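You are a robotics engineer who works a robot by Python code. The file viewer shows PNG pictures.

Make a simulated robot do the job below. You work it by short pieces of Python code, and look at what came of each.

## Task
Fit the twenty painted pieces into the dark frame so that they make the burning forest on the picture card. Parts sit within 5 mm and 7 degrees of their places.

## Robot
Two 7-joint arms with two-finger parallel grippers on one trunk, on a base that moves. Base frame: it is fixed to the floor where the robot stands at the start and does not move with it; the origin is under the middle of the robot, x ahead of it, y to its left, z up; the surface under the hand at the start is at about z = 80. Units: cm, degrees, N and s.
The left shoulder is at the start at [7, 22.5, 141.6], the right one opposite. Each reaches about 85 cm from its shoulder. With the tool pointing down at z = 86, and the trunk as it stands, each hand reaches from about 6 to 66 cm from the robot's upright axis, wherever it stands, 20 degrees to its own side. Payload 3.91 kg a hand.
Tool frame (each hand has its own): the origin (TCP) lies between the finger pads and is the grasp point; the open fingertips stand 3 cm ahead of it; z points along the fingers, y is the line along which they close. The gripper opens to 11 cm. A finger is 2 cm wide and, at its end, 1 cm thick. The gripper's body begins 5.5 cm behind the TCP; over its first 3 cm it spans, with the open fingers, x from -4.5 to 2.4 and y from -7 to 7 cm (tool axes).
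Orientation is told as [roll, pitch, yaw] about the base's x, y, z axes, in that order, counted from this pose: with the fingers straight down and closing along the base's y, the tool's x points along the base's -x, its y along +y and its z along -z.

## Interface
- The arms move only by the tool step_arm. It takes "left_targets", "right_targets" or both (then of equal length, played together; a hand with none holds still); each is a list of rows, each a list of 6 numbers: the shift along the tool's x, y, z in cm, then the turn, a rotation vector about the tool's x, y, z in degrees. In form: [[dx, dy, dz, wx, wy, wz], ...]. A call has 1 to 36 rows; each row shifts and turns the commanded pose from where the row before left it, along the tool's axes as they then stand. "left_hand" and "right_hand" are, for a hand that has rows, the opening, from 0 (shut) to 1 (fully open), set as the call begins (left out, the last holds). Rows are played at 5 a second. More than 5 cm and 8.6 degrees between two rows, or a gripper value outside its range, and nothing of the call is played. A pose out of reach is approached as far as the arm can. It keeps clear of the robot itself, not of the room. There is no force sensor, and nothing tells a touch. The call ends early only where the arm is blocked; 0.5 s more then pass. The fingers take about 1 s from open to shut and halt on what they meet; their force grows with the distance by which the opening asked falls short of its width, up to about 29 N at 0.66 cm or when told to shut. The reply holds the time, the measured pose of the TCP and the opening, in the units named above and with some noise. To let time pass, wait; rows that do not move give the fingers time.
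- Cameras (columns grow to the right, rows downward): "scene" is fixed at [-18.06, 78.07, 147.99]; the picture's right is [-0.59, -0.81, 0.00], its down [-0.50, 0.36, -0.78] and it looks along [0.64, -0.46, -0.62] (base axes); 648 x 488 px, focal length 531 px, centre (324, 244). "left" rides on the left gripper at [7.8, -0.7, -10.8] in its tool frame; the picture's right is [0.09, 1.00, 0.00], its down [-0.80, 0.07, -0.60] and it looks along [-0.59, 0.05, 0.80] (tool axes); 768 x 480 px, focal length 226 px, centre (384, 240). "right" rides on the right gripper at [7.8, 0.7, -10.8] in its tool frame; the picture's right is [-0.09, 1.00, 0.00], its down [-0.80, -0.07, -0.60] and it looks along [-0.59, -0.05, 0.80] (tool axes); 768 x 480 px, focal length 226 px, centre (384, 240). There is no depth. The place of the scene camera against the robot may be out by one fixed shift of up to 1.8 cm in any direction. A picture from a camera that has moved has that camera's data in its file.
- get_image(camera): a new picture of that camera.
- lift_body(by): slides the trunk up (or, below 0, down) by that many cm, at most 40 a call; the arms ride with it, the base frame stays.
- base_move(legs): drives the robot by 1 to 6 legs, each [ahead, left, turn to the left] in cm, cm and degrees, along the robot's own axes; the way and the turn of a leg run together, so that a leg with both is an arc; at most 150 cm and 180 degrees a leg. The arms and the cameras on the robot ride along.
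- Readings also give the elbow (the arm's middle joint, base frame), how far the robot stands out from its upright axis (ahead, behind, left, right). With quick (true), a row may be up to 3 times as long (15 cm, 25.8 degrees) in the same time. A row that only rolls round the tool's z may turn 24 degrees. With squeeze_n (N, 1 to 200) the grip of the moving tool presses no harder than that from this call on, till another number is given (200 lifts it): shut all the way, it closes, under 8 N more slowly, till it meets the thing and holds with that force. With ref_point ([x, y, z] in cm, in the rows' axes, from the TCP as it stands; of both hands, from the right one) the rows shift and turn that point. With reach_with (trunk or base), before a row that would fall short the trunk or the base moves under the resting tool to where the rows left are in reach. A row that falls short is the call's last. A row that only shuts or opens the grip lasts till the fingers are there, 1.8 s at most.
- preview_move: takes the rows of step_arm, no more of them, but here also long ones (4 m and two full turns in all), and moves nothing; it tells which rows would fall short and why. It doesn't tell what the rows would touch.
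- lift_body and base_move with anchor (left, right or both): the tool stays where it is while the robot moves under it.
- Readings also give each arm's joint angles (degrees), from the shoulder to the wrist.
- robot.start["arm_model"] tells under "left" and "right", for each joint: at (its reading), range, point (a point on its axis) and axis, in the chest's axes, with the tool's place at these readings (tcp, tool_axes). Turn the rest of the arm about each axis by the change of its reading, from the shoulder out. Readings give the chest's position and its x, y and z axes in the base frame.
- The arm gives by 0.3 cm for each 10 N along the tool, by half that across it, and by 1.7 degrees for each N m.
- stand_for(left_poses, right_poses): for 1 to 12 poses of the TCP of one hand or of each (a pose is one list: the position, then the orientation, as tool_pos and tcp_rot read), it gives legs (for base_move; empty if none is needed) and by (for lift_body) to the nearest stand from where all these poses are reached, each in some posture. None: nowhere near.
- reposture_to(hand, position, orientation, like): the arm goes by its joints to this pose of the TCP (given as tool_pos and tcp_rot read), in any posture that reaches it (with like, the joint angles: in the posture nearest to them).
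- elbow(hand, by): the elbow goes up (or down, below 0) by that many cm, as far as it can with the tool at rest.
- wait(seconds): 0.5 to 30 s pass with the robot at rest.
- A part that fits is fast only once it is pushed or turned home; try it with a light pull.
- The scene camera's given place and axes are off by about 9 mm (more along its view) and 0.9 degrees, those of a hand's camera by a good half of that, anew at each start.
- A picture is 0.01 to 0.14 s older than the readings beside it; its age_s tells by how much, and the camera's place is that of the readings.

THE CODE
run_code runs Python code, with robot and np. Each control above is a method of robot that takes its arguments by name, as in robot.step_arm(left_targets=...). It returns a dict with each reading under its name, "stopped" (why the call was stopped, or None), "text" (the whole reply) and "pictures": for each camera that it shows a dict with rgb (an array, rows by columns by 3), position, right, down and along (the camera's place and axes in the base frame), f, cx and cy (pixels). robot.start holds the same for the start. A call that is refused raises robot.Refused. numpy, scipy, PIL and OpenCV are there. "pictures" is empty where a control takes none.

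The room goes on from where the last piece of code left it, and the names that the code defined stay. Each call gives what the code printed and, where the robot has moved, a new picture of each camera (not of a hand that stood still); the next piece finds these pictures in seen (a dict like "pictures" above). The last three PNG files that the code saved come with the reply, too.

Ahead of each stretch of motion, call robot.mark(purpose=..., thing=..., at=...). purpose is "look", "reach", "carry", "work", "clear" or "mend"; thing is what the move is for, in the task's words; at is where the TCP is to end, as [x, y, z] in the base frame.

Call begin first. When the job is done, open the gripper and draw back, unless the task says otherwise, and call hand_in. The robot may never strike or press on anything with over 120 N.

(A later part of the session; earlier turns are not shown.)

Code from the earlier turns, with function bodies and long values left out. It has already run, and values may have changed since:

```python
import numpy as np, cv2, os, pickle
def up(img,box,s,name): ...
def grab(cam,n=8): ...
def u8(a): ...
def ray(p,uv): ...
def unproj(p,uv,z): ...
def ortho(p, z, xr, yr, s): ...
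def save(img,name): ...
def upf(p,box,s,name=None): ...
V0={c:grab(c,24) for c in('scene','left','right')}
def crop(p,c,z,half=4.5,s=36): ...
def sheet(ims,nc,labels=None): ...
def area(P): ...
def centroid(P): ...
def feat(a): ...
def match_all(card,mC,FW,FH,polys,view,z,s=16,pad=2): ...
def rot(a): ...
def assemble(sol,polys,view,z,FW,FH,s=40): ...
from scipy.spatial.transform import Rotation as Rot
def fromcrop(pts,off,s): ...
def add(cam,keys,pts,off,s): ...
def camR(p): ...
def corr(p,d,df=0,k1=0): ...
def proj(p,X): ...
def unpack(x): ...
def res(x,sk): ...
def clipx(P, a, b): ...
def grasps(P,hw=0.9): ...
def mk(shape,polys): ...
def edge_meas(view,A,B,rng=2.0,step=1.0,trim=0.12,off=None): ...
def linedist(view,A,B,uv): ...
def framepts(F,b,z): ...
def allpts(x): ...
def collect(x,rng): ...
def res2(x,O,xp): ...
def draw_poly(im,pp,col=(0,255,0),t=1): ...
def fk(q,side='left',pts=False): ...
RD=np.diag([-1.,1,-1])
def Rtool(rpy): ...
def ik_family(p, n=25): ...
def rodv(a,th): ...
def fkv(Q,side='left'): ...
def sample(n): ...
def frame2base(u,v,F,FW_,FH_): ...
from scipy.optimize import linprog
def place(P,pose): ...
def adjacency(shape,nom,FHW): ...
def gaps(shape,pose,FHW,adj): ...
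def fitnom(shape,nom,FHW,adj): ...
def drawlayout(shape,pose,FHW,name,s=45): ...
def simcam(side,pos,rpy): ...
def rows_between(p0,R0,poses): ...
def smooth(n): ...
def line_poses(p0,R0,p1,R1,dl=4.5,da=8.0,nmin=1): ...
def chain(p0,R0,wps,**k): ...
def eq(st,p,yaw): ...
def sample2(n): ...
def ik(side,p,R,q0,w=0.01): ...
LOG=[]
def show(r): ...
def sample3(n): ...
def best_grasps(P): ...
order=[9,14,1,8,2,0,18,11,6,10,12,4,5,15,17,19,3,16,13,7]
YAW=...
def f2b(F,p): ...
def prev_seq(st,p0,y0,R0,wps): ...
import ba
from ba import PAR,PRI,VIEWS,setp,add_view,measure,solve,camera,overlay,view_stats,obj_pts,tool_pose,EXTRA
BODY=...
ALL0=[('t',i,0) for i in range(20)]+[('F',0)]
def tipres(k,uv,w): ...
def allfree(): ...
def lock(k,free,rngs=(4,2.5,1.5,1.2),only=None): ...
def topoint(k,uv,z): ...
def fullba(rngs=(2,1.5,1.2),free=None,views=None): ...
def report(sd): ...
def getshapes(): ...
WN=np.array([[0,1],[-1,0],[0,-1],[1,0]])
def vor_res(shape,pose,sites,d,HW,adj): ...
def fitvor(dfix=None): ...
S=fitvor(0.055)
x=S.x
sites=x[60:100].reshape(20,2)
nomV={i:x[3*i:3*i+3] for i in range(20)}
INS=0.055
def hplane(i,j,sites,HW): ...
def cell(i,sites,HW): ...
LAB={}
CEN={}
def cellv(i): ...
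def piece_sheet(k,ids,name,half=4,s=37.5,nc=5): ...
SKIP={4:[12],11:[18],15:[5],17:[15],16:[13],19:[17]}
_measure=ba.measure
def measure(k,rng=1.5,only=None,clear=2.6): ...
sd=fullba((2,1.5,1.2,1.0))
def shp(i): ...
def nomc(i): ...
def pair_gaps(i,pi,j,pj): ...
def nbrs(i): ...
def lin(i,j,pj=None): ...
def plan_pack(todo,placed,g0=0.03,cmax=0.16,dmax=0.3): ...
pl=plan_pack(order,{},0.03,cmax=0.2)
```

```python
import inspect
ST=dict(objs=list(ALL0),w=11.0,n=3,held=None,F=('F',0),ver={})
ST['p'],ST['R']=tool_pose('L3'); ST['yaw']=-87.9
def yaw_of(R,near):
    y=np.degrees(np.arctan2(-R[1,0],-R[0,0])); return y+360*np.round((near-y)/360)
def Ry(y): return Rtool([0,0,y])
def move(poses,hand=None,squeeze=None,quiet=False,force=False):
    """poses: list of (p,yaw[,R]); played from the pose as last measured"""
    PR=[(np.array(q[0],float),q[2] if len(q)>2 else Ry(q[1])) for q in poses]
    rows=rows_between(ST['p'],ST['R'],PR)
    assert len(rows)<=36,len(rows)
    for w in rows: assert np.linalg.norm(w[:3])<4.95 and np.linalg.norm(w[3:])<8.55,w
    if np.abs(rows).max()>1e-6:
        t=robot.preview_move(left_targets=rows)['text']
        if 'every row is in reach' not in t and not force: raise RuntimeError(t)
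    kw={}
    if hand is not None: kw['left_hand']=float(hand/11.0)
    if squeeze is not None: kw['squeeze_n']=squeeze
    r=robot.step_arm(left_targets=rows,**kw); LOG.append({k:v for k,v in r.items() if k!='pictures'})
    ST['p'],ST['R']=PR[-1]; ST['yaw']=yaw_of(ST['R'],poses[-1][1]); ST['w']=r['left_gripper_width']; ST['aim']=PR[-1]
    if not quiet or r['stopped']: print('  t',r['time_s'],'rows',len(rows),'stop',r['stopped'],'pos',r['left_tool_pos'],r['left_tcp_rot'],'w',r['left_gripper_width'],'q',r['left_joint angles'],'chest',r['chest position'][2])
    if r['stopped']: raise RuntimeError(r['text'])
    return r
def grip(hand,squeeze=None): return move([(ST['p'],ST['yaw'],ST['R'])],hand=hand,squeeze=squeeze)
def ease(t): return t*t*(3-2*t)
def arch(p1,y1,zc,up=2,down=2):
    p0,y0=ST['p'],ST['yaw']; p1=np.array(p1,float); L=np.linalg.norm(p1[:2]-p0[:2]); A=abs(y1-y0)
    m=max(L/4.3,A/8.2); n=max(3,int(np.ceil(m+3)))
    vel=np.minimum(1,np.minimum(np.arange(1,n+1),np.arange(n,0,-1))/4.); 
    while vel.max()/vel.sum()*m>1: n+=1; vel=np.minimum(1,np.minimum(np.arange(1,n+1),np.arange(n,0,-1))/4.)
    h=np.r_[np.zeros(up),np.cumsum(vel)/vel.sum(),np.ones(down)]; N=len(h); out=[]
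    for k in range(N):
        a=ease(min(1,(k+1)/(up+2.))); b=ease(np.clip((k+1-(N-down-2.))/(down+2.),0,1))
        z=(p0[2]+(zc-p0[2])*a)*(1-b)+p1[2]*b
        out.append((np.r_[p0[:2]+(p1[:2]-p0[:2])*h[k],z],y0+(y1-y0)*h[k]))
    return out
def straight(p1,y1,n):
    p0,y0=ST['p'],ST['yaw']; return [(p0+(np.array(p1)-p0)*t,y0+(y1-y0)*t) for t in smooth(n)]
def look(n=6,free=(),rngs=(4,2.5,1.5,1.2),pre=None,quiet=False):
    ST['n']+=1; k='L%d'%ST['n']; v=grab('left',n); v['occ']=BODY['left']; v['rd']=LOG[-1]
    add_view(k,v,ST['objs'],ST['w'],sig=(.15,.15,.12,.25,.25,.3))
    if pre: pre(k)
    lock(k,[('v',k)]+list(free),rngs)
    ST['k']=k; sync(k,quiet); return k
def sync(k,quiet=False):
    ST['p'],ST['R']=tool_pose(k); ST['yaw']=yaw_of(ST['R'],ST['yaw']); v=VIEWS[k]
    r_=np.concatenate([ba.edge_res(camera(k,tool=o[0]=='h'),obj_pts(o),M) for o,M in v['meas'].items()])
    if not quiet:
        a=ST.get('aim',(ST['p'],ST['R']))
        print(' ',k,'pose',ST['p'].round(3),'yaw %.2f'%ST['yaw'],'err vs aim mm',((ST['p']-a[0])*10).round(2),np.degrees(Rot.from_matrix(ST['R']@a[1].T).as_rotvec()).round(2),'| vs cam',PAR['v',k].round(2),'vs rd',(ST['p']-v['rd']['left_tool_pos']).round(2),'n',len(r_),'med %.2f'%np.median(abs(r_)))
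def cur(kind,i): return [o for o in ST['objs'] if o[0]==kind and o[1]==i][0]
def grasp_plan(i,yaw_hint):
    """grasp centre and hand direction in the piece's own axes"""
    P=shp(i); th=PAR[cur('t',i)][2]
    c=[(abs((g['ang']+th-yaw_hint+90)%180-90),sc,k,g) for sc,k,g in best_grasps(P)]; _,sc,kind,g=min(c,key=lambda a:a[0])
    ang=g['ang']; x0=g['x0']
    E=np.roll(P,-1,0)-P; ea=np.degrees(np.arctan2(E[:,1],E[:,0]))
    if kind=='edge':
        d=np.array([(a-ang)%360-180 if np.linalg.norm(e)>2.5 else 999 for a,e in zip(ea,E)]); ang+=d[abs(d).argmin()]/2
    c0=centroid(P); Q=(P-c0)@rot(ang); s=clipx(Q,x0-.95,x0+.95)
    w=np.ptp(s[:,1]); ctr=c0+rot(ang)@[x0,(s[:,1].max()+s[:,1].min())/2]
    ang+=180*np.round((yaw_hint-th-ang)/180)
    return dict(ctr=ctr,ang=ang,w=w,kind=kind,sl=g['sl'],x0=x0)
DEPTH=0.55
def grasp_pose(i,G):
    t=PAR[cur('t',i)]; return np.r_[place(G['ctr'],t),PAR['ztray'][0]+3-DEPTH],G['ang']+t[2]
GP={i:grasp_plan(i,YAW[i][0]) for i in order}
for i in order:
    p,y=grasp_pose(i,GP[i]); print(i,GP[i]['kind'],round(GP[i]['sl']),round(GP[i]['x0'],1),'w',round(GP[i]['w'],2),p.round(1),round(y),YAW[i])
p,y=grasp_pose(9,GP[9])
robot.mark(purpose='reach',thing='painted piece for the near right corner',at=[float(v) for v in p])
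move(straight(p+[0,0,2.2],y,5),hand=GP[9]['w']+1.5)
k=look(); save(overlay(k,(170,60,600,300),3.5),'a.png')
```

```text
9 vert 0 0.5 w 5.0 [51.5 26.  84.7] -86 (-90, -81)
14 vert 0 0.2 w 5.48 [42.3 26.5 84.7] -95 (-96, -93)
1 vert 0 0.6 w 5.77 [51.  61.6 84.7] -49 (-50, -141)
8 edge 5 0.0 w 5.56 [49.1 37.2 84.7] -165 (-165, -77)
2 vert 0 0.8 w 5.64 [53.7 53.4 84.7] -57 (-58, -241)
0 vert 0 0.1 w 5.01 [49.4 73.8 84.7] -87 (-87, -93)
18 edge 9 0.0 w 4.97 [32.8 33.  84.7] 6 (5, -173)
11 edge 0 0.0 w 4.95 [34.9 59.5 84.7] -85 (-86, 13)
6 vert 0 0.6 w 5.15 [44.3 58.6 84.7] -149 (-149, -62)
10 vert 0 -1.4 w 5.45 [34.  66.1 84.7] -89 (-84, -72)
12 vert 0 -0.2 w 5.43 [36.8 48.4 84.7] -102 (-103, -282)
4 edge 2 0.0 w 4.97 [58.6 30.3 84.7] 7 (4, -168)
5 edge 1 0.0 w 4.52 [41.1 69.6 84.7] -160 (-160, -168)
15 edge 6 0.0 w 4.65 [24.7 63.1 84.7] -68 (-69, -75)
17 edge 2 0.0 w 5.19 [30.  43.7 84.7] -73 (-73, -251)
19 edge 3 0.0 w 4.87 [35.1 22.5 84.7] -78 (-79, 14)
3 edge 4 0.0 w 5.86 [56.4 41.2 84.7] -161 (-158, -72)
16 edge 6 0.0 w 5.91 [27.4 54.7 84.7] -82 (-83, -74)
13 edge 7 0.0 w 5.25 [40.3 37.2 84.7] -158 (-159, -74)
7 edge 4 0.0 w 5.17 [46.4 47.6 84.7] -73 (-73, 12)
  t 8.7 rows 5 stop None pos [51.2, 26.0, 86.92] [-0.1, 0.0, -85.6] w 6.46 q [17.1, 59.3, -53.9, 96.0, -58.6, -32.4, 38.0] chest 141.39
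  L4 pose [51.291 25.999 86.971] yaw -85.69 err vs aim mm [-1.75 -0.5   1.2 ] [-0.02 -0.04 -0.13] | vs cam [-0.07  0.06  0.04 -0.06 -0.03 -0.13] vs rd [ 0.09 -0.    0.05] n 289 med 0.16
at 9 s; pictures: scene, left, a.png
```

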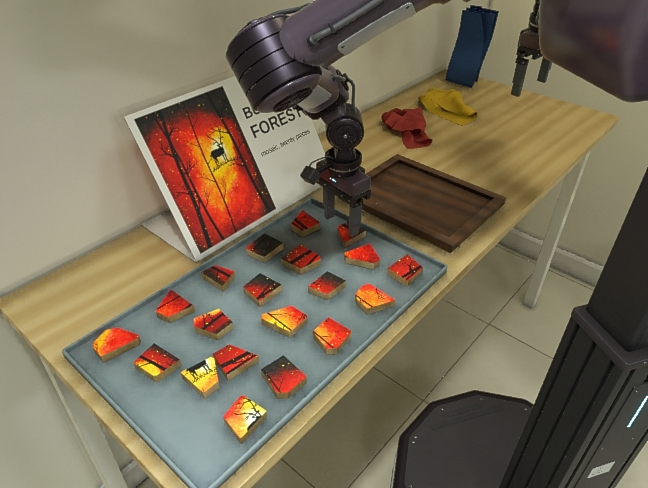

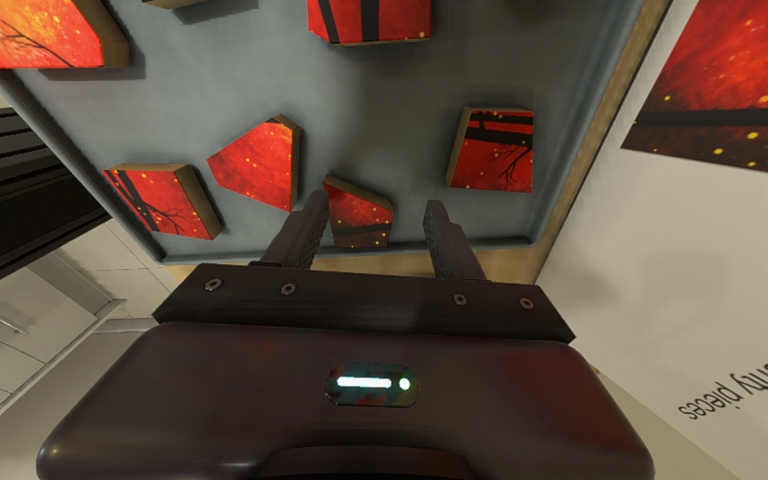

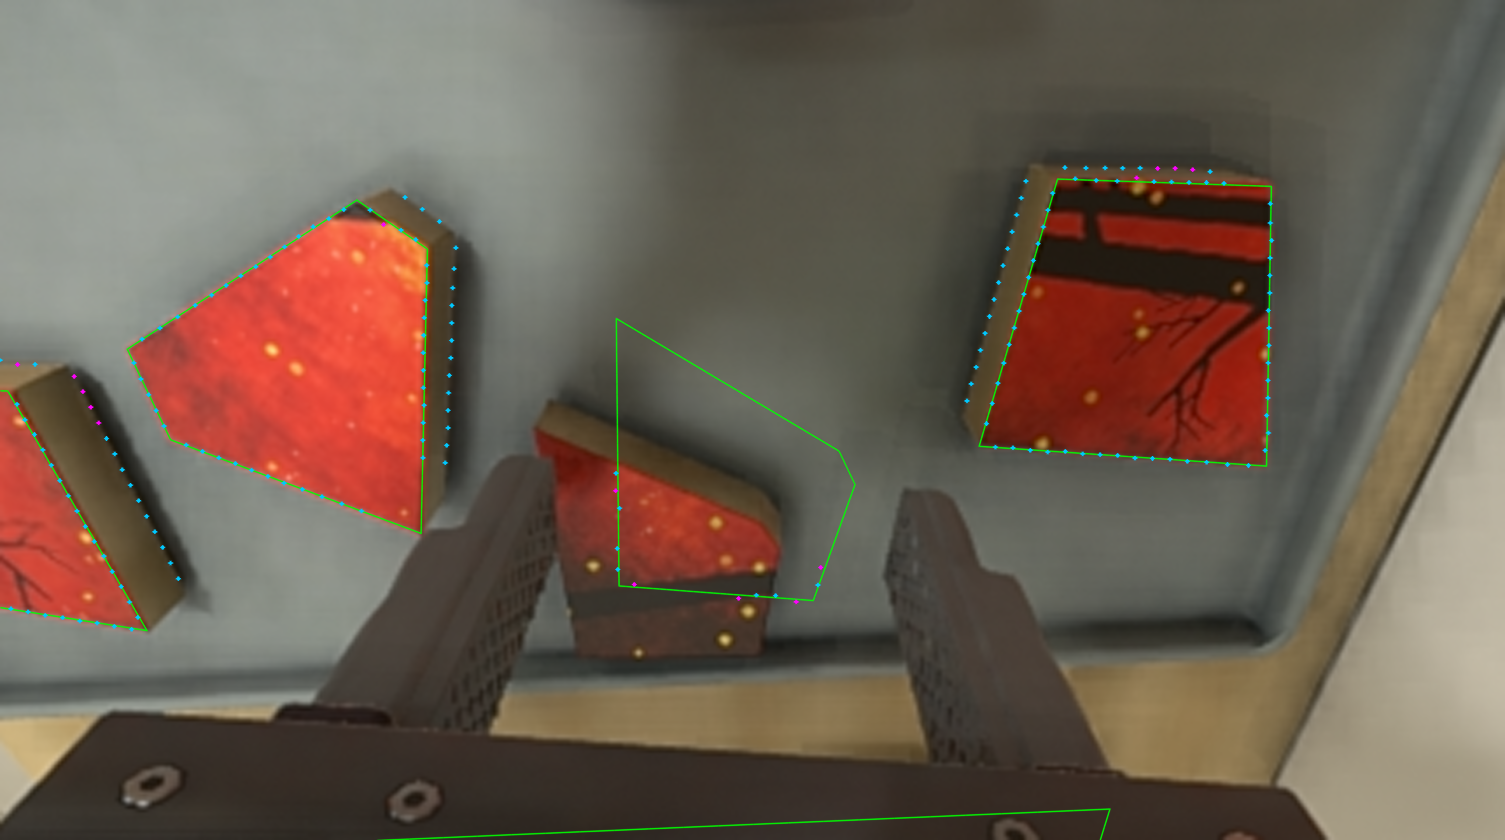

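```python
TEX={}; TS=20; TH=4.6
def tex_grid(s=TS,half=TH):
    a=(np.arange(int(2*half*s))+.5)/s-half; X,Y=np.meshgrid(-a,-a,indexing='ij'); return np.stack([X,Y],-1)
def piece_image(k,o,erode=0.12,s=TS):
    """top face of object o as seen in view k, in the piece's own axes, with a visibility mask"""
    c=camera(k); X=obj_pts(o); m=len(X)//2; S_=shp(o[1])
    if o[0]=='h': tp,tR=tool_pose(k); X=X@tR.T+tp
    A,*_=np.linalg.lstsq(np.c_[S_,np.ones(m)],X[:m],rcond=None)
    g_=tex_grid(s); Wp=g_@A[:2]+A[2]; uv=ba.proj(c,Wp).astype(np.float32)
    im=cv2.remap(c['rgb'],uv[...,0],uv[...,1],cv2.INTER_CUBIC)
    E=np.roll(S_,-1,0)-S_; N=np.c_[-E[:,1],E[:,0]]/np.linalg.norm(E,axis=1)[:,None]
    ins=((g_@N.T-(N*S_).sum(1)).max(-1)<-erode)&((Wp-c['position'])@c['along']>2)
    ids=np.full(ins.shape,-2); ids[ins]=ba.cast(c,ba.solids(k),uv[ins].astype(float),VIEWS[k].get('occ'))
    vis=ids==VIEWS[k]['objs'].index(o)*100
    d=Wp[ins]-c['position']; dist=np.linalg.norm(d,axis=1).mean() if ins.any() else 99
    return im,vis,ins,c['f']/dist*np.sqrt(abs(d[:,2]).mean()/dist) if ins.any() else 0
def update_tex(k,objs=None):
    for o in (objs or VIEWS[k]['objs']):
        if o[0]=='F': continue
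        im,vis,ins,q=piece_image(k,o)
        if ins.any() and vis.sum()>0.97*ins.sum() and q>TEX.get(o[1],(0,0,0))[2]: TEX[o[1]]=(im,vis,q,k)
for k_ in('S0','L0','L2','L3'): update_tex(k_)
print({i:(t[3],round(t[2],1)) for i,t in TEX.items()})
def relocate(k,o,rad=3.5,angs=np.arange(-40,41,2.),s=10):
    """search pose of a flat-lying piece by texture; returns (score,pose)"""
    c=camera(k); ps=PAR[o]; z=obj_pts(o)[0,2]; half=TH+rad
    g_=tex_grid(s,half); Wp=np.concatenate([g_+ps[:2],np.full(g_.shape[:2]+(1,),z)],-1); uv=ba.proj(c,Wp).astype(np.float32)
    im=cv2.remap(cv2.GaussianBlur(c['rgb'],(0,0),0.6),uv[...,0],uv[...,1],cv2.INTER_LINEAR)/255
    sol_=[q for q in ba.solids(k) if q[2][0]==-2]
    vm=((ba.cast(c,sol_,uv.reshape(-1,2).astype(float),VIEWS[k].get('occ'))!=-2).reshape(uv.shape[:2])&((Wp-c['position'])@c['along']>2)).astype(np.float32)
    t0,m0=TEX[o[1]][:2]; n=int(2*TH*s); t0=cv2.resize(t0,(n,n),interpolation=cv2.INTER_AREA)/255; m0=(cv2.resize(m0.astype(np.float32),(n,n),interpolation=cv2.INTER_AREA)>.9).astype(np.float32)
    cc=lambda A,B: cv2.matchTemplate(A.astype(np.float32),B.astype(np.float32),cv2.TM_CCORR); best=(-9,None)
    for a in angs:
        R=cv2.getRotationMatrix2D(((n-1)/2,(n-1)/2),ps[2]+a,1); t=cv2.warpAffine(t0,R,(n,n)); tm=cv2.warpAffine(m0,R,(n,n))
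        N=cc(vm,tm)+1e-3; num=0;da=0;db=0
        for ch in range(3):
            A=im[...,ch];B=t[...,ch]; Sa=cc(A*vm,tm);Sb=cc(vm,B*tm)
            num=num+cc(A*vm,B*tm)-.9*Sa*Sb/N; da=da+cc(A*A*vm,tm)-.9*Sa*Sa/N; db=db+cc(vm,B*B*tm)-.9*Sb*Sb/N
        E=num/np.sqrt(np.maximum(da*db,1e-6)); E[N<0.5*tm.sum()]=-1
        j=np.unravel_index(E.argmax(),E.shape)
        if E[j]>best[0]: best=(float(E[j]),np.array([ps[0]+rad-j[0]/s,ps[1]+rad-j[1]/s,ps[2]+a]))
    return best
def newver(kind,i,pose,replace=None,sig=None):
    n=ST['ver'].get((kind,i),0)+1; ST['ver'][kind,i]=n; o=(kind,i,n); setp(o,pose,sig)
    ST['objs']=[q for q in ST['objs'] if q!=replace]+[o]; return o
def swap_in(k,old,new):
    v=VIEWS[k]; v['objs']=[q for q in v['objs'] if q!=old]+[new]; v['meas'].pop(old,None)
o=cur('t',9); sc,ps=relocate('L4',o); print(sc,ps,PAR[o])
o2=newver('t',9,ps,o); swap_in('L4',o,o2); lock('L4',[('v','L4'),o2],(2.5,1.5,1.2)); sync('L4'); print(PAR[o2],view_stats('L4'))
VS2=grab('scene',8)
d=np.abs(cv2.GaussianBlur(VS2['rgb']-V0['scene']['rgb'],(0,0),0.8)).max(2)
save(cv2.resize(np.clip(d*3,0,255),None,fx=2,fy=2),'b.png'); save(overlay('L4',(170,60,600,300),3.5),'a.png')
```

```text
{0: ('S0', np.float64(4.7)), 1: ('S0', np.float64(4.5)), 2: ('L0', np.float64(4.6)), 3: ('L2', np.float64(5.3)), 4: ('L3', np.float64(8.5)), 5: ('S0', np.float64(5.1)), 6: ('L0', np.float64(5.1)), 7: ('L0', np.float64(5.2)), 8: ('L2', np.float64(6.7)), 9: ('L3', np.float64(8.7)), 10: ('S0', np.float64(5.5)), 11: ('L0', np.float64(5.4)), 12: ('L0', np.float64(5.7)), 13: ('L2', np.float64(8.4)), 14: ('L3', np.float64(8.3)), 15: ('S0', np.float64(6.0)), 16: ('S0', np.float64(5.6)), 17: ('L0', np.float64(5.7)), 18: ('L2', np.float64(9.0)), 19: ('L2', np.float64(7.3))}
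0.9723604321479797 [50.00202002 23.32538667 10.44448629] [51.20202002 25.52538667  4.44448629]
  L4 pose [51.29  26.002 86.974] yaw -85.69 err vs aim mm [-1.77 -0.47  1.22] [-0.04 -0.05 -0.13] | vs cam [-0.07  0.07  0.04 -0.08 -0.04 -0.13] vs rd [0.09 0.   0.05] n 323 med 0.17
[50.04740705 23.35440489 10.3212383 ] {('t', 4, 0): (76, 0.13, 0.05), ('t', 8, 0): (47, 0.14, 0.13), ('t', 13, 0): (3, 0.21, 0.33), ('t', 14, 0): (62, 0.13, 0.02), ('t', 18, 0): (25, 0.18, 0.16), ('t', 19, 0): (64, 0.25, 0.11), ('t', 9, 1): (46, 0.28, 0.2)}
at 9 s; pictures: b.png, a.png
```

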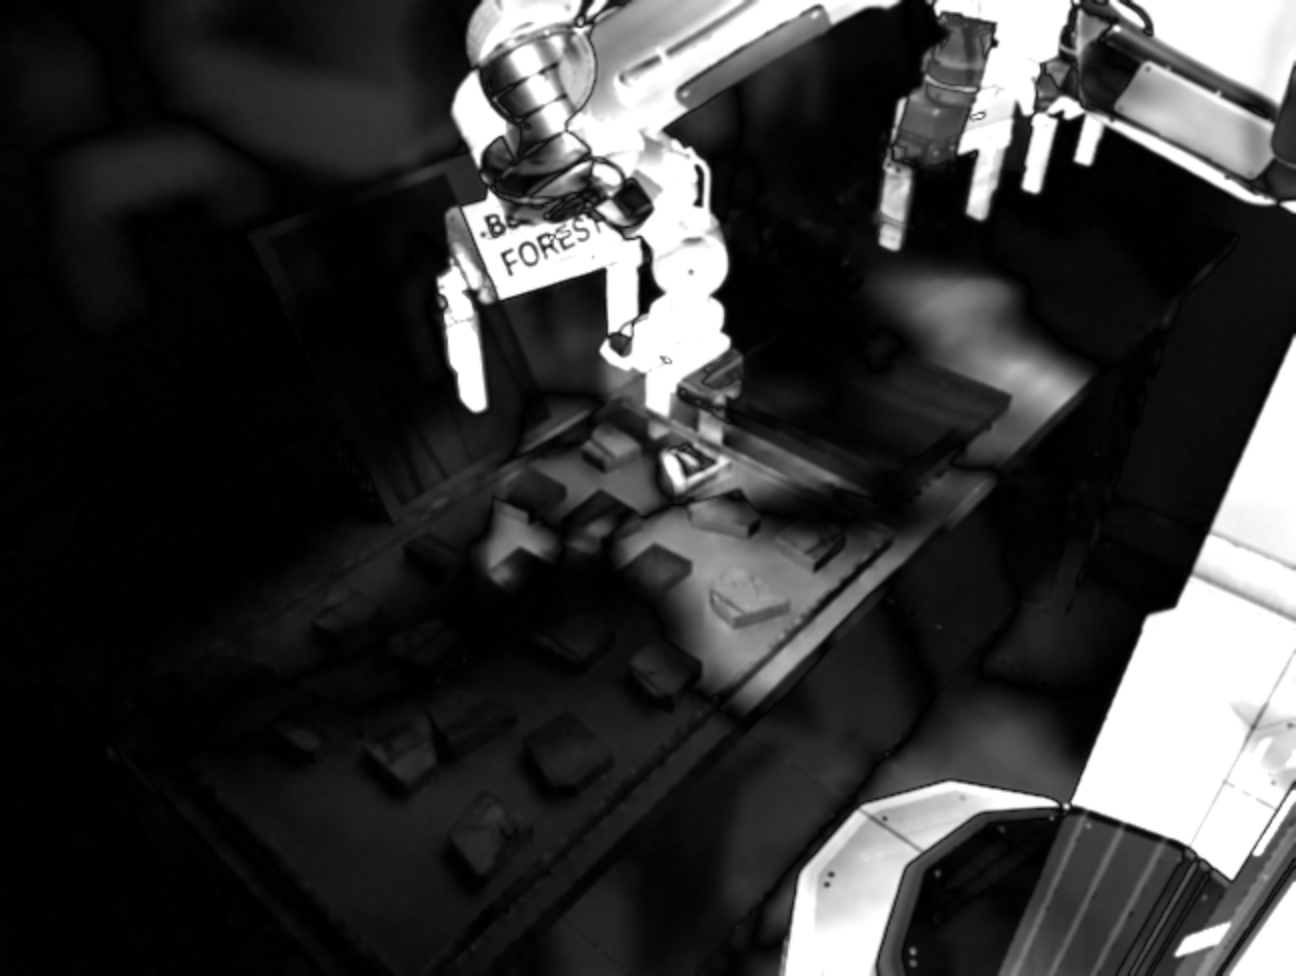

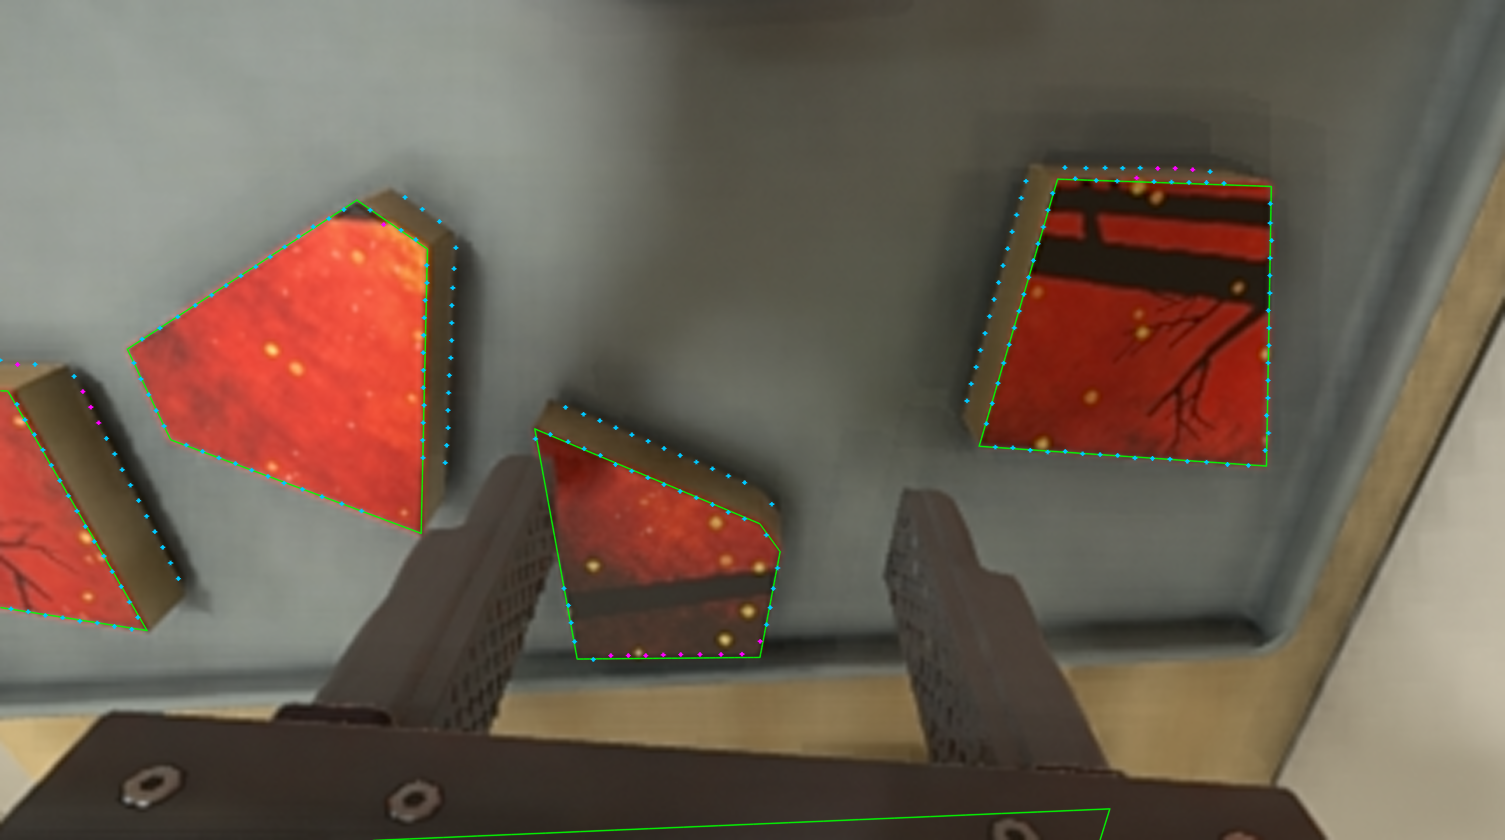

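```python
sd=fullba((1.2,1.0)); sync('L4')
for kk in[('he','left'),'T','ztray','zrim','Fdim','tile']: print(kk,PAR[kk].round(3))
w=ST['w']; a=PAR['pad'][0]
print(ba.proj(camera('L4',tool=True),np.array([[a,-w/2,3],[-a,-w/2,3],[a,w/2,3],[-a,w/2,3]])).round(1),fromcrop([(551,459),(556,545),(903,491),(884,575)],[170,60],3.5).round(1))
def swoop(p1,y1,n=None):
    """sideways first, then straight down"""
    p0,y0=ST['p'],ST['yaw']; L=np.linalg.norm(p1[:2]-p0[:2]); A=abs(y1-y0)
    if L<0.45 and A<3: hs,zs=[.8,1,1],[.35,.8,1]
    elif A<12 and L<4: hs,zs=[.35,.8,1,1,1],[.05,.2,.45,.8,1]
    else:
        m=int(np.ceil(1.3*max(A/8,L/4)))+1; hs=list(smooth(m))+[1,1]; zs=list(np.linspace(0,.4,m+1)[1:])+[.8,1]
    return [(np.r_[p0[:2]+(p1[:2]-p0[:2])*h,p0[2]+(p1[2]-p0[2])*z],y0+(y1-y0)*h) for h,z in zip(hs,zs)]
GP[9]=grasp_plan(9,-80); p,y=grasp_pose(9,GP[9]); print(p,y)
robot.mark(purpose='reach',thing='painted piece for the near right corner',at=[float(v) for v in p])
move(swoop(p,y))
k=look(); print(view_stats(k)); print('depth',PAR['ztray'][0]-(ST['p'][2]-3)); save(overlay(k,(170,60,600,300),3.5),'a.png')
```

```text
L4 pose [51.287 26.    86.966] yaw -85.64 err vs aim mm [-1.79 -0.5   1.15] [-0.05 -0.08 -0.08] | vs cam [-0.08  0.06  0.03 -0.09 -0.07 -0.08] vs rd [ 0.09 -0.    0.05] n 321 med 0.12
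('he', 'left') [ 0.446  0.095  0.444 -0.405  0.126 -0.311 -0.    -0.233 -0.456]
T [1.636]
ztray [82.199]
zrim [82.295]
Fdim [25.978 19.488  1.967  0.945]
tile [25.995 19.494]
[[328.1 190.9]
 [329.6 216.2]
 [427.1 199.4]
 [421.5 223.5]] [[327.1 190.8]
 [328.5 215.4]
 [427.6 199.9]
 [422.2 223.9]]
[50.26202535 23.90213568 84.64890849] -79.55593621012764
  t 9.9 rows 5 stop None pos [50.22, 23.91, 84.48] [-0.3, -0.1, -79.3] w 6.46 q [16.0, 54.5, -54.6, 92.7, -56.3, -35.2, 42.4] chest 141.39
  L5 pose [50.321 23.927 84.573] yaw -79.38 err vs aim mm [ 0.59  0.25 -0.76] [0.1  0.35 0.18] | vs cam [-0.06  0.18  0.05  0.28  0.04 -0.16] vs rd [0.1  0.02 0.09] n 312 med 0.19
{('t', 4, 0): (87, 0.22, 0.09), ('t', 14, 0): (94, 0.22, 0.03), ('t', 19, 0): (109, 0.12, 0.02), ('t', 9, 1): (22, 0.89, 0.64)}
depth 0.6263206264397922
at 10 s; pictures: scene, left, a.png
```

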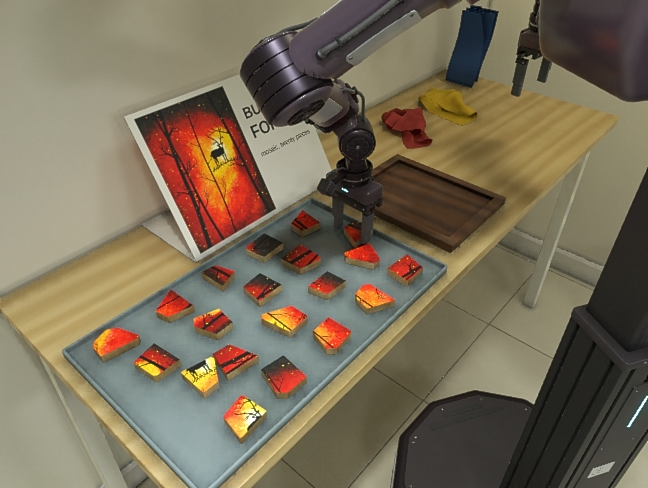

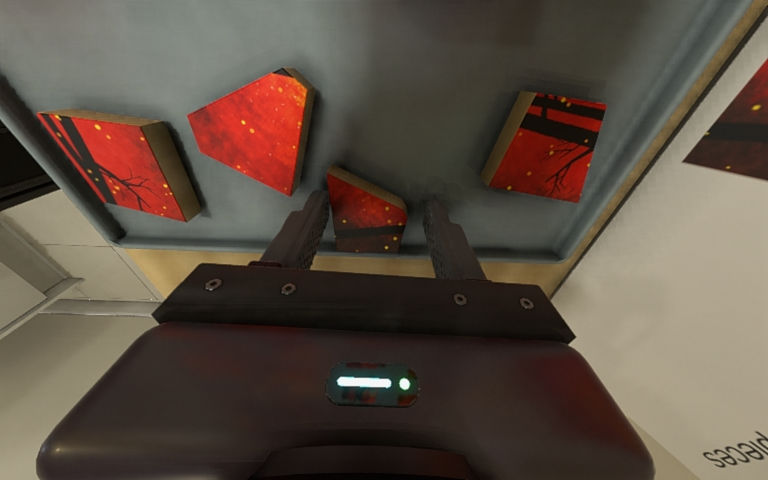

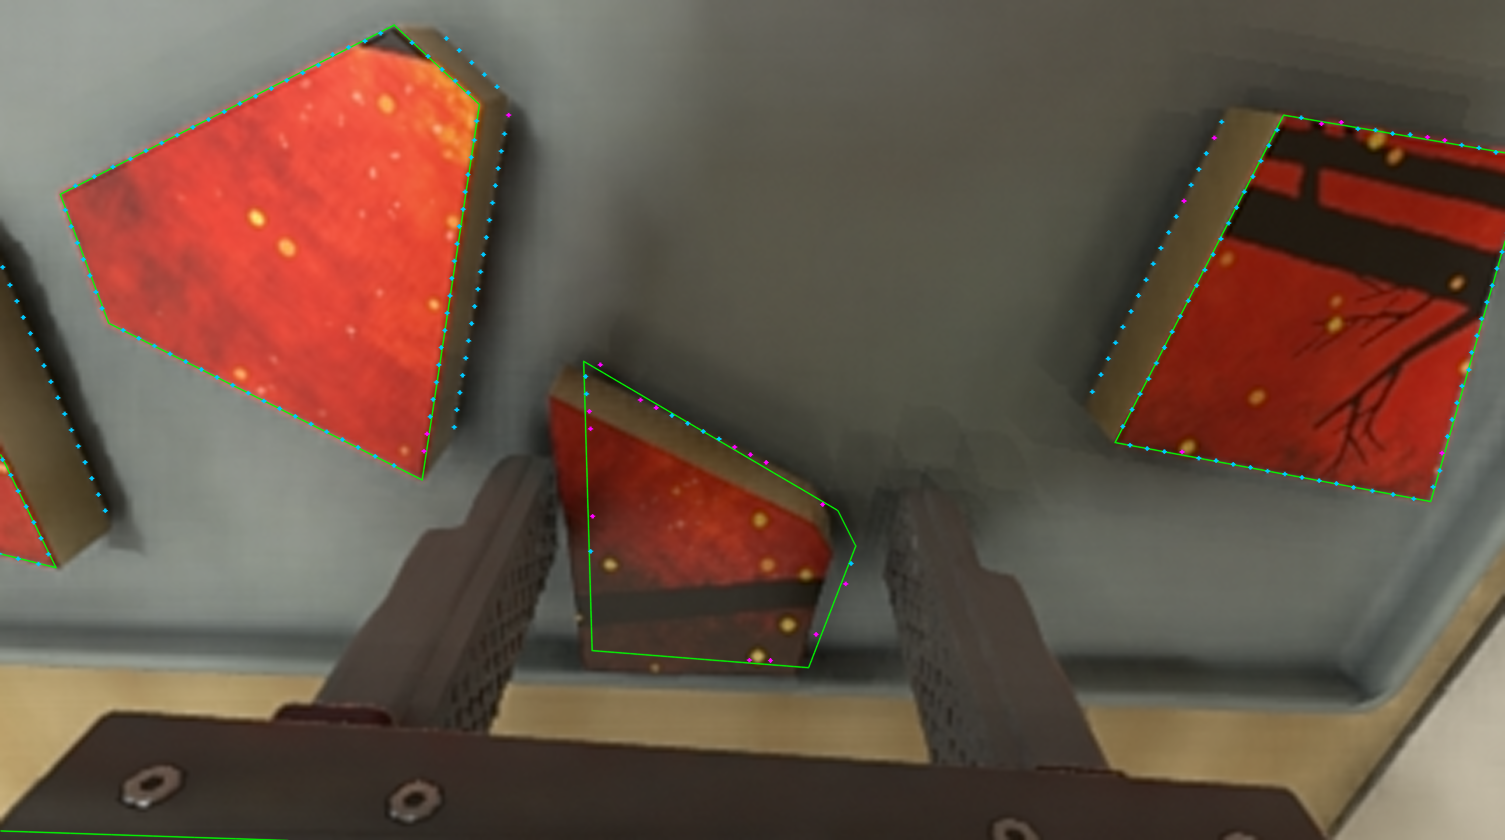

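```python
o=cur('t',9); sc,ps=relocate('L5',o); print(sc,ps,PAR[o])
o2=newver('t',9,ps,o); swap_in('L5',o,o2); lock('L5',[('v','L5'),o2],(2.5,1.5,1.2)); sync('L5'); print(PAR[o2],view_stats('L5'))
v=grab('left',6); print('change',np.abs(cv2.GaussianBlur(v['rgb']-VIEWS['L5']['rgb'],(0,0),1))[150:260,320:420].max())
p,y=grasp_pose(9,GP[9]); print(p,y,'in tool',ST['R'].T@(p-ST['p']))
save(overlay('L5',(270,130,490,280),6),'a.png')
```

```text
0.926249086856842 [49.74537041 22.86099958 12.44216028] [50.04537041 23.36099958 10.44216028]
  L5 pose [50.323 23.923 84.566] yaw -79.38 err vs aim mm [ 0.61  0.21 -0.83] [0.18 0.39 0.18] | vs cam [-0.05  0.18  0.04  0.36  0.07 -0.16] vs rd [0.1  0.01 0.09] n 347 med 0.15
[49.76529534 22.85214496 14.41853041] {('t', 4, 0): (87, 0.22, 0.14), ('t', 14, 0): (94, 0.21, 0.01), ('t', 19, 0): (109, 0.1, 0.01), ('t', 9, 2): (57, 0.13, 0.12)}
change 3.0116067
[49.94390363 23.40700236 84.64890849] -75.57956608691015 in tool [-0.4365845  -0.46838939 -0.08240488]
at 10 s; pictures: a.png
```

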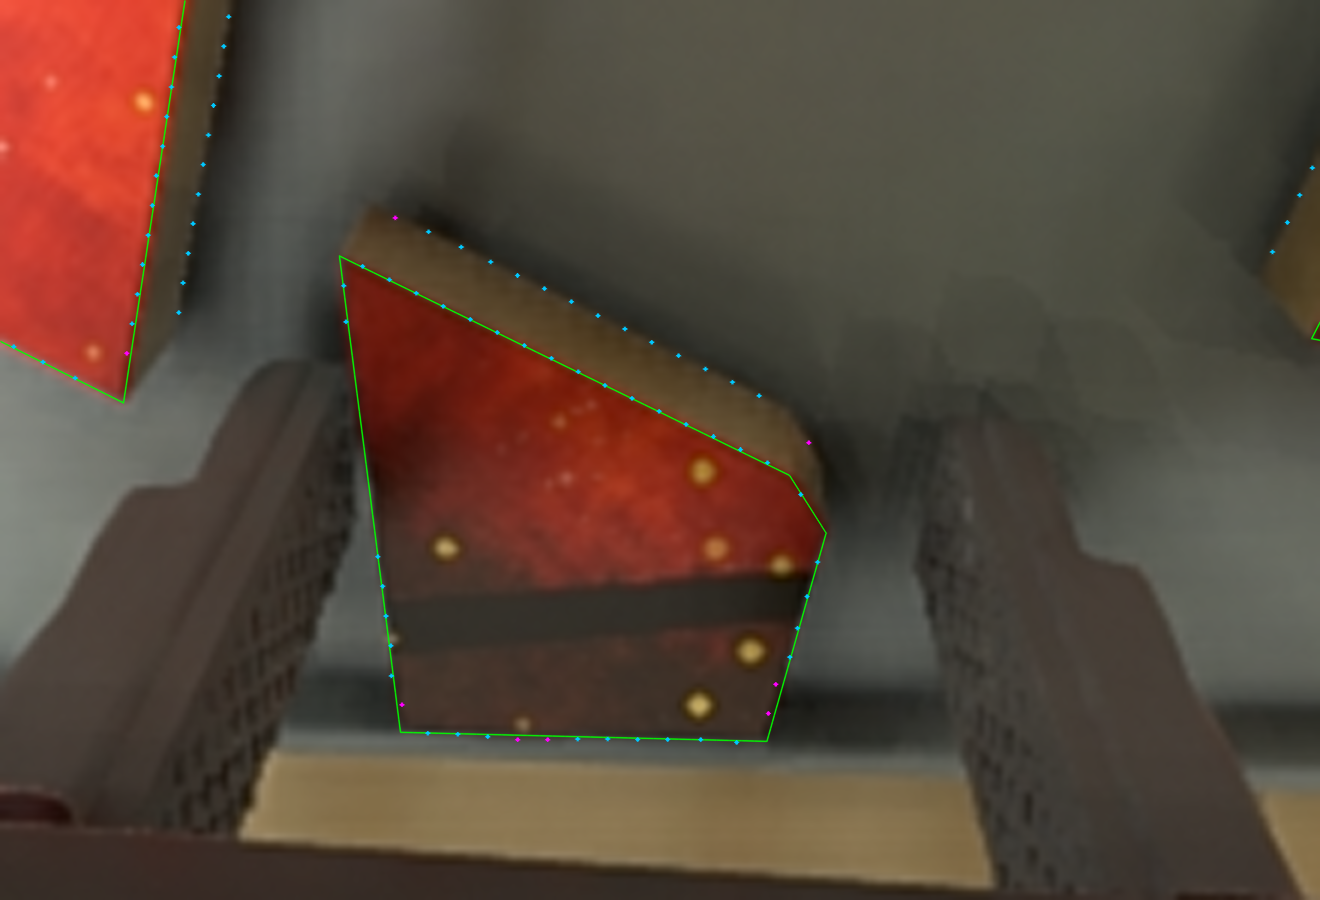

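```python
move([(ST['p']+(p-ST['p'])*.85,ST['yaw']+(y-ST['yaw'])*.85),(p,y),(p,y),(p,y)],hand=0,squeeze=12)
def hand_pose_from_world(pose,z):
    """upright-frame in-hand pose of a flat piece at world pose, top height z, for the present tool pose"""
    Ru=ST['R']@RD; t=Ru.T@(np.r_[pose[:2],z]-ST['p']); M=Ru.T@ba.rv([0,0,pose[2]])
    th=np.degrees(np.arctan2(M[1,0],M[0,0])); tl=np.degrees(Rot.from_matrix(M@ba.rv([0,0,-th])).as_rotvec())
    return np.array([t[0],t[1],th,t[2],tl[0],tl[1]])
def held_world(o,tp=None,tR=None):
    tp=ST['p'] if tp is None else tp; Ru=(ST['R'] if tR is None else tR)@RD; h=PAR[o]
    M=Ru@ba.rv([h[4],h[5],0])@ba.rv([0,0,h[2]]); return tp+Ru@[h[0],h[1],h[3]],M
o=cur('t',9); o2=newver('t',9,PAR[o],o)
k=look(free=[o2]); print(PAR[o2],view_stats(k))
print('in hand',hand_pose_from_world(PAR[o2],PAR['ztray'][0]).round(3))
save(overlay(k,(270,130,490,280),6),'a.png')
```

```text
t 11.2 rows 4 stop None pos [49.88, 23.36, 84.6] [0.2, -0.5, -75.7] w 4.99 q [15.1, 54.3, -54.0, 93.7, -55.7, -36.3, 46.1] chest 141.39
  L6 pose [49.98  23.383 84.659] yaw -75.81 err vs aim mm [ 0.36 -0.24  0.1 ] [-0.02 -0.24 -0.23] | vs cam [-0.05 -0.   -0.09  0.37  0.11 -0.19] vs rd [0.1  0.02 0.06] n 356 med 0.14
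[49.80868406 22.82540359 14.37520585] {('t', 4, 0): (85, 0.21, 0.13), ('t', 14, 0): (100, 0.19, 0.02), ('t', 19, 0): (121, 0.09, 0.02), ('t', 9, 3): (50, 0.08, 0.06)}
in hand [ 4.9600e-01 -3.1200e-01  9.0185e+01 -2.4600e+00 -2.2500e-01  7.7000e-02]
at 11 s; pictures: scene, left, a.png
```

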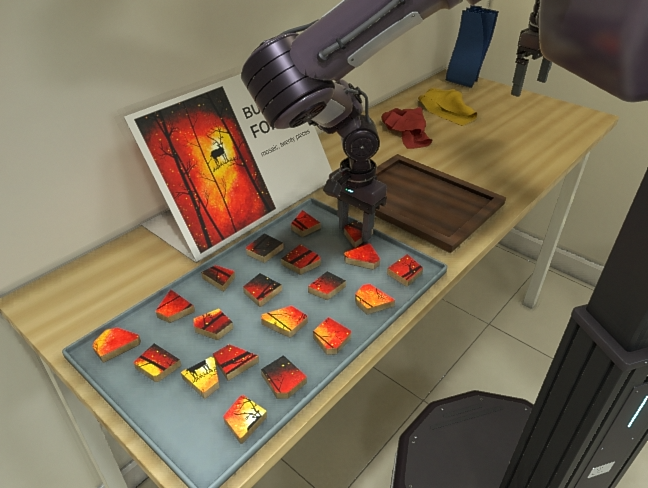

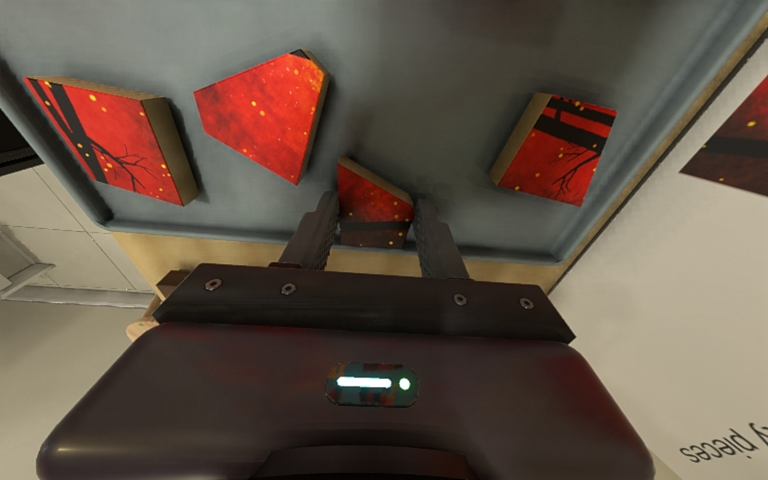

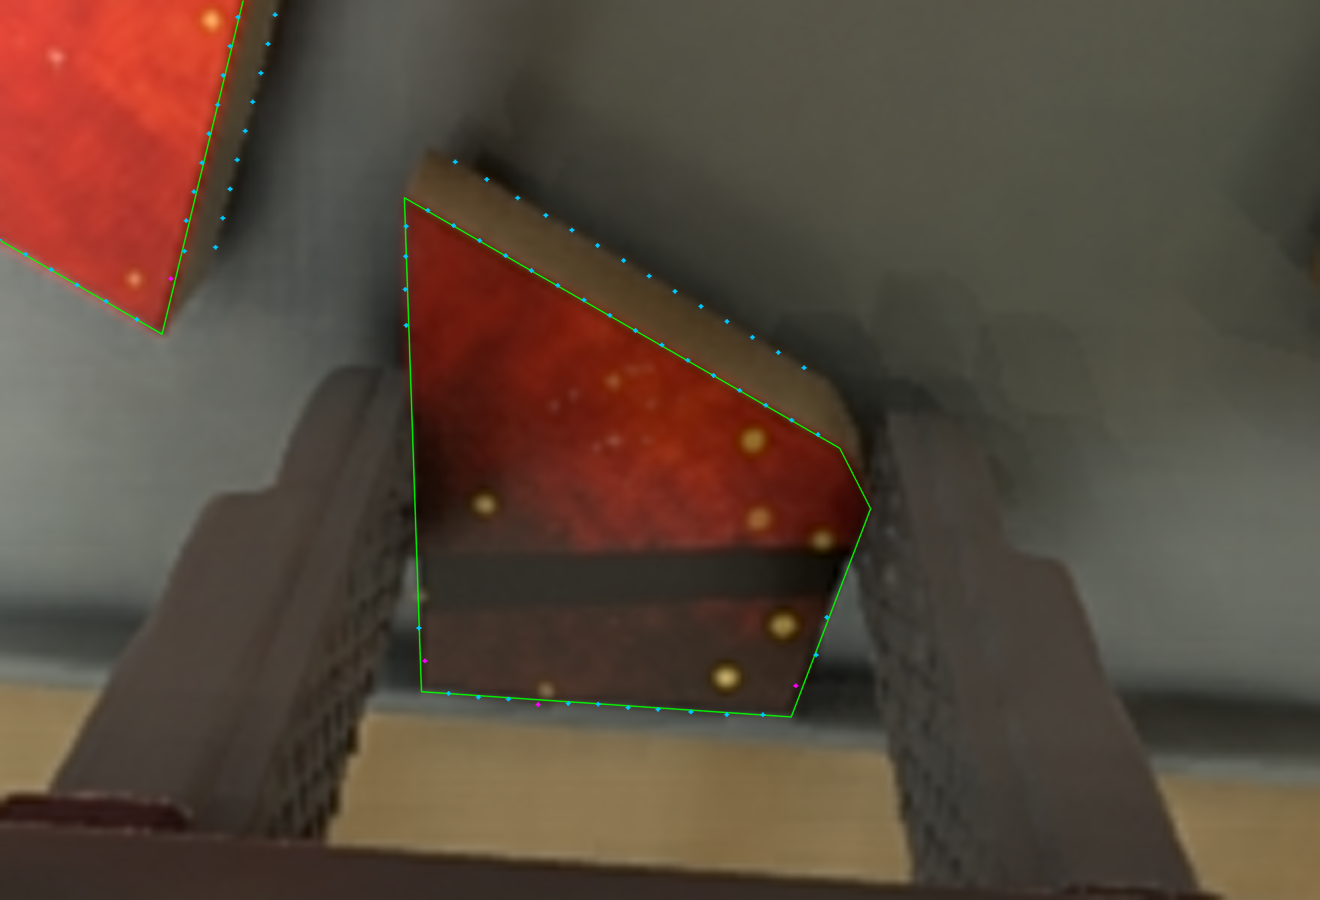

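```python
s_=open('ba.py').read()
s_=s_.replace("else P['zrim'][0]-P['Fdim'][3]+T","else P['zfr'][0]").replace("'f':['zrim','Fdim']","'f':['zfr']")
open('ba.py','w').write(s_)
a_=s_.index('def obj_pts'); b_=s_.index('def prism'); exec(s_[a_:b_],ba.__dict__); obj_pts=ba.obj_pts
setp('zfr',[82.95],0.08)
src_=inspect.getsource if False else None
def to_frame(ps):
    F=PAR[ST['F']]; return np.r_[(ps[:2]-F[:2])@rot(F[2]),(ps[2]-F[2]+180)%360-180]
def from_frame(ps):
    F=PAR[ST['F']]; return np.r_[F[:2]+rot(F[2])@ps[:2],ps[2]+F[2]]
def placed(): return {o[1]:to_frame(PAR[o]) for o in ST['objs'] if o[0]=='f'}
def plan_pack(todo,placed,g0=0.03,cmax=0.2,dmax=0.3):
    n=len(todo); ix={i:k for k,i in enumerate(todo)}; N=n*13+1
    A=[];b=[]; cost=np.zeros(N); cost[-1]=-10
    def row(d,rhs): 
        r=np.zeros(N)
        for k,v in d: r[k]+=v
        A.append(r); b.append(rhs)
    for k,i in enumerate(todo):
        o=13*k; cost[o+6]=-1; cost[o+7:o+10]=[.01,.01,.03]; cost[o+10:o+13]=[.02,.02,.05]
        row([(N-1,1),(o+6,-1)],0)
        for m in range(3):
            for s in(1,-1): row([(o+m,s),(o+7+m,-1)],0); row([(o+3+m,s),(o+m,-s),(o+10+m,-1)],0)
        for a in range(0,360,30): row([(o,np.cos(np.radians(a))),(o+1,np.sin(np.radians(a)))],dmax)
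        for j in nbrs(i):
            if j<20 and j not in placed and not(j in ix and ix[j]<k): continue
            g,Ji,Jj=lin(i,j,placed.get(j))
            for e in range(2):
                oj=[] if j not in ix else [(13*ix[j]+m,-Jj[e,m]) for m in range(3)]
                row([(o+m,-Ji[e,m]) for m in range(3)]+oj,g[e]-g0)
                row([(o+3+m,-Ji[e,m]) for m in range(3)]+oj+[(o+6,1)],g[e])
    bd=[]
    for i in todo: bd+=[(None,None),(None,None),(-2,2),(None,None),(None,None),(-3,3),(None,cmax)]+[(0,None)]*6
    R=linprog(cost,np.array(A),b,bounds=bd+[(None,cmax)])
    if R.x is None: return None
    return {i:dict(fin=np.r_[CEN[i],0]+R.x[13*k:13*k+3],ins=np.r_[CEN[i],0]+R.x[13*k+3:13*k+6],c=R.x[13*k+6]) for k,i in enumerate(todo)}
G0=0.025
def replan():
    pl_=placed(); todo=[i for i in order if i not in pl_]
    for dm in(0.3,0.34,0.38,0.45):
        P=plan_pack(todo,pl_,G0,dmax=dm)
        if P and min(v['c'] for v in P.values())>0.1: break
    ST['plan']=P; return P
def tool_for(o,psF,ztop,near):
    h=PAR[o]; w=from_frame(psF); y=w[2]-h[2]; y+=360*np.round((near-y)/360)
    off=ba.rv([0,0,y])@[h[0],h[1],h[3]]
    return np.r_[w[:2],ztop]-off,y
def take(i):
    o=cur('t',i); h=hand_pose_from_world(PAR[o],PAR['ztray'][0])
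    ST['held']=newver('h',i,h,o,sig=[.3,.3,6,.02,.6,.6]); ST['h0']=h; return ST['held']
def held_state(verbose=True):
    o=ST['held']; c,M=held_world(o); ps=to_frame(np.r_[c[:2],np.degrees(np.arctan2(M[1,0],M[0,0]))]); pl_=placed(); i=o[1]
    g={j:(pair_gaps(i,ps,j,pl_.get(j))*10).round(2).tolist() for j in nbrs(i) if j>=20 or j in pl_}
    if verbose: print('   held: off nominal mm',((ps-np.r_[CEN[i],0])*[10,10,1]).round(2),'top above seat %.2f'%(c[2]-PAR['zfr'][0]),'tips above tops %.2f'%(ST['p'][2]-3-PAR['zfr'][0]),'gaps',g,'\n   slip',(PAR[o]-ST['h0']).round(2),view_stats(ST['k']).get(o))
    return ps,c[2],g
def carry(i,name,yaw_hint=None):
    o=ST['held']; P=replan()[i]; yh=YAW[i][1] if yaw_hint is None else yaw_hint
    p,y=tool_for(o,P['ins'],PAR['zfr'][0]+PAR['T'][0]+0.35,yh)
    pf,_=tool_for(o,P['fin'],PAR['zfr'][0]+0.6,yh)
    robot.mark(purpose='carry',thing=name,at=[float(v) for v in pf])
    move(arch(p,y,88.8,up=2,down=1))
    k=look(free=[o]); held_state(); return k
o=take(9)
k=carry(9,'painted piece for the near right corner')
print(view_stats(k)); save(overlay(k,(100,0,700,300),2.5),'a.png')
```

```text
t 15.1 rows 14 stop None pos [43.59, -5.94, 87.44] [0.0, -0.2, -76.7] w 4.98 q [30.5, 8.6, -63.2, 73.2, -74.2, -58.1, 71.8] chest 141.5
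  L7 pose [43.511 -5.958 87.44 ] yaw -76.67 err vs aim mm [0.85 1.23 0.45] [-0.04 -0.2   0.06] | vs cam [-0.16  0.09  0.05  0.07 -0.2  -0.15] vs rd [-0.08 -0.02  0.  ] n 173 med 0.08
   held: off nominal mm [ 2.65  2.54 -0.1 ] top above seat 2.02 tips above tops 1.49 gaps {21: [3.08, 3.18], 22: [3.04, 3.1]} 
   slip [-0.01 -0.01 -0.15 -0.01 -0.22  0.54] (38, 0.03, 0.0)
{('F', 0): (135, 0.11, 0.05), ('h', 9, 1): (38, 0.03, 0.0)}
at 15 s; pictures: scene, left, a.png
```

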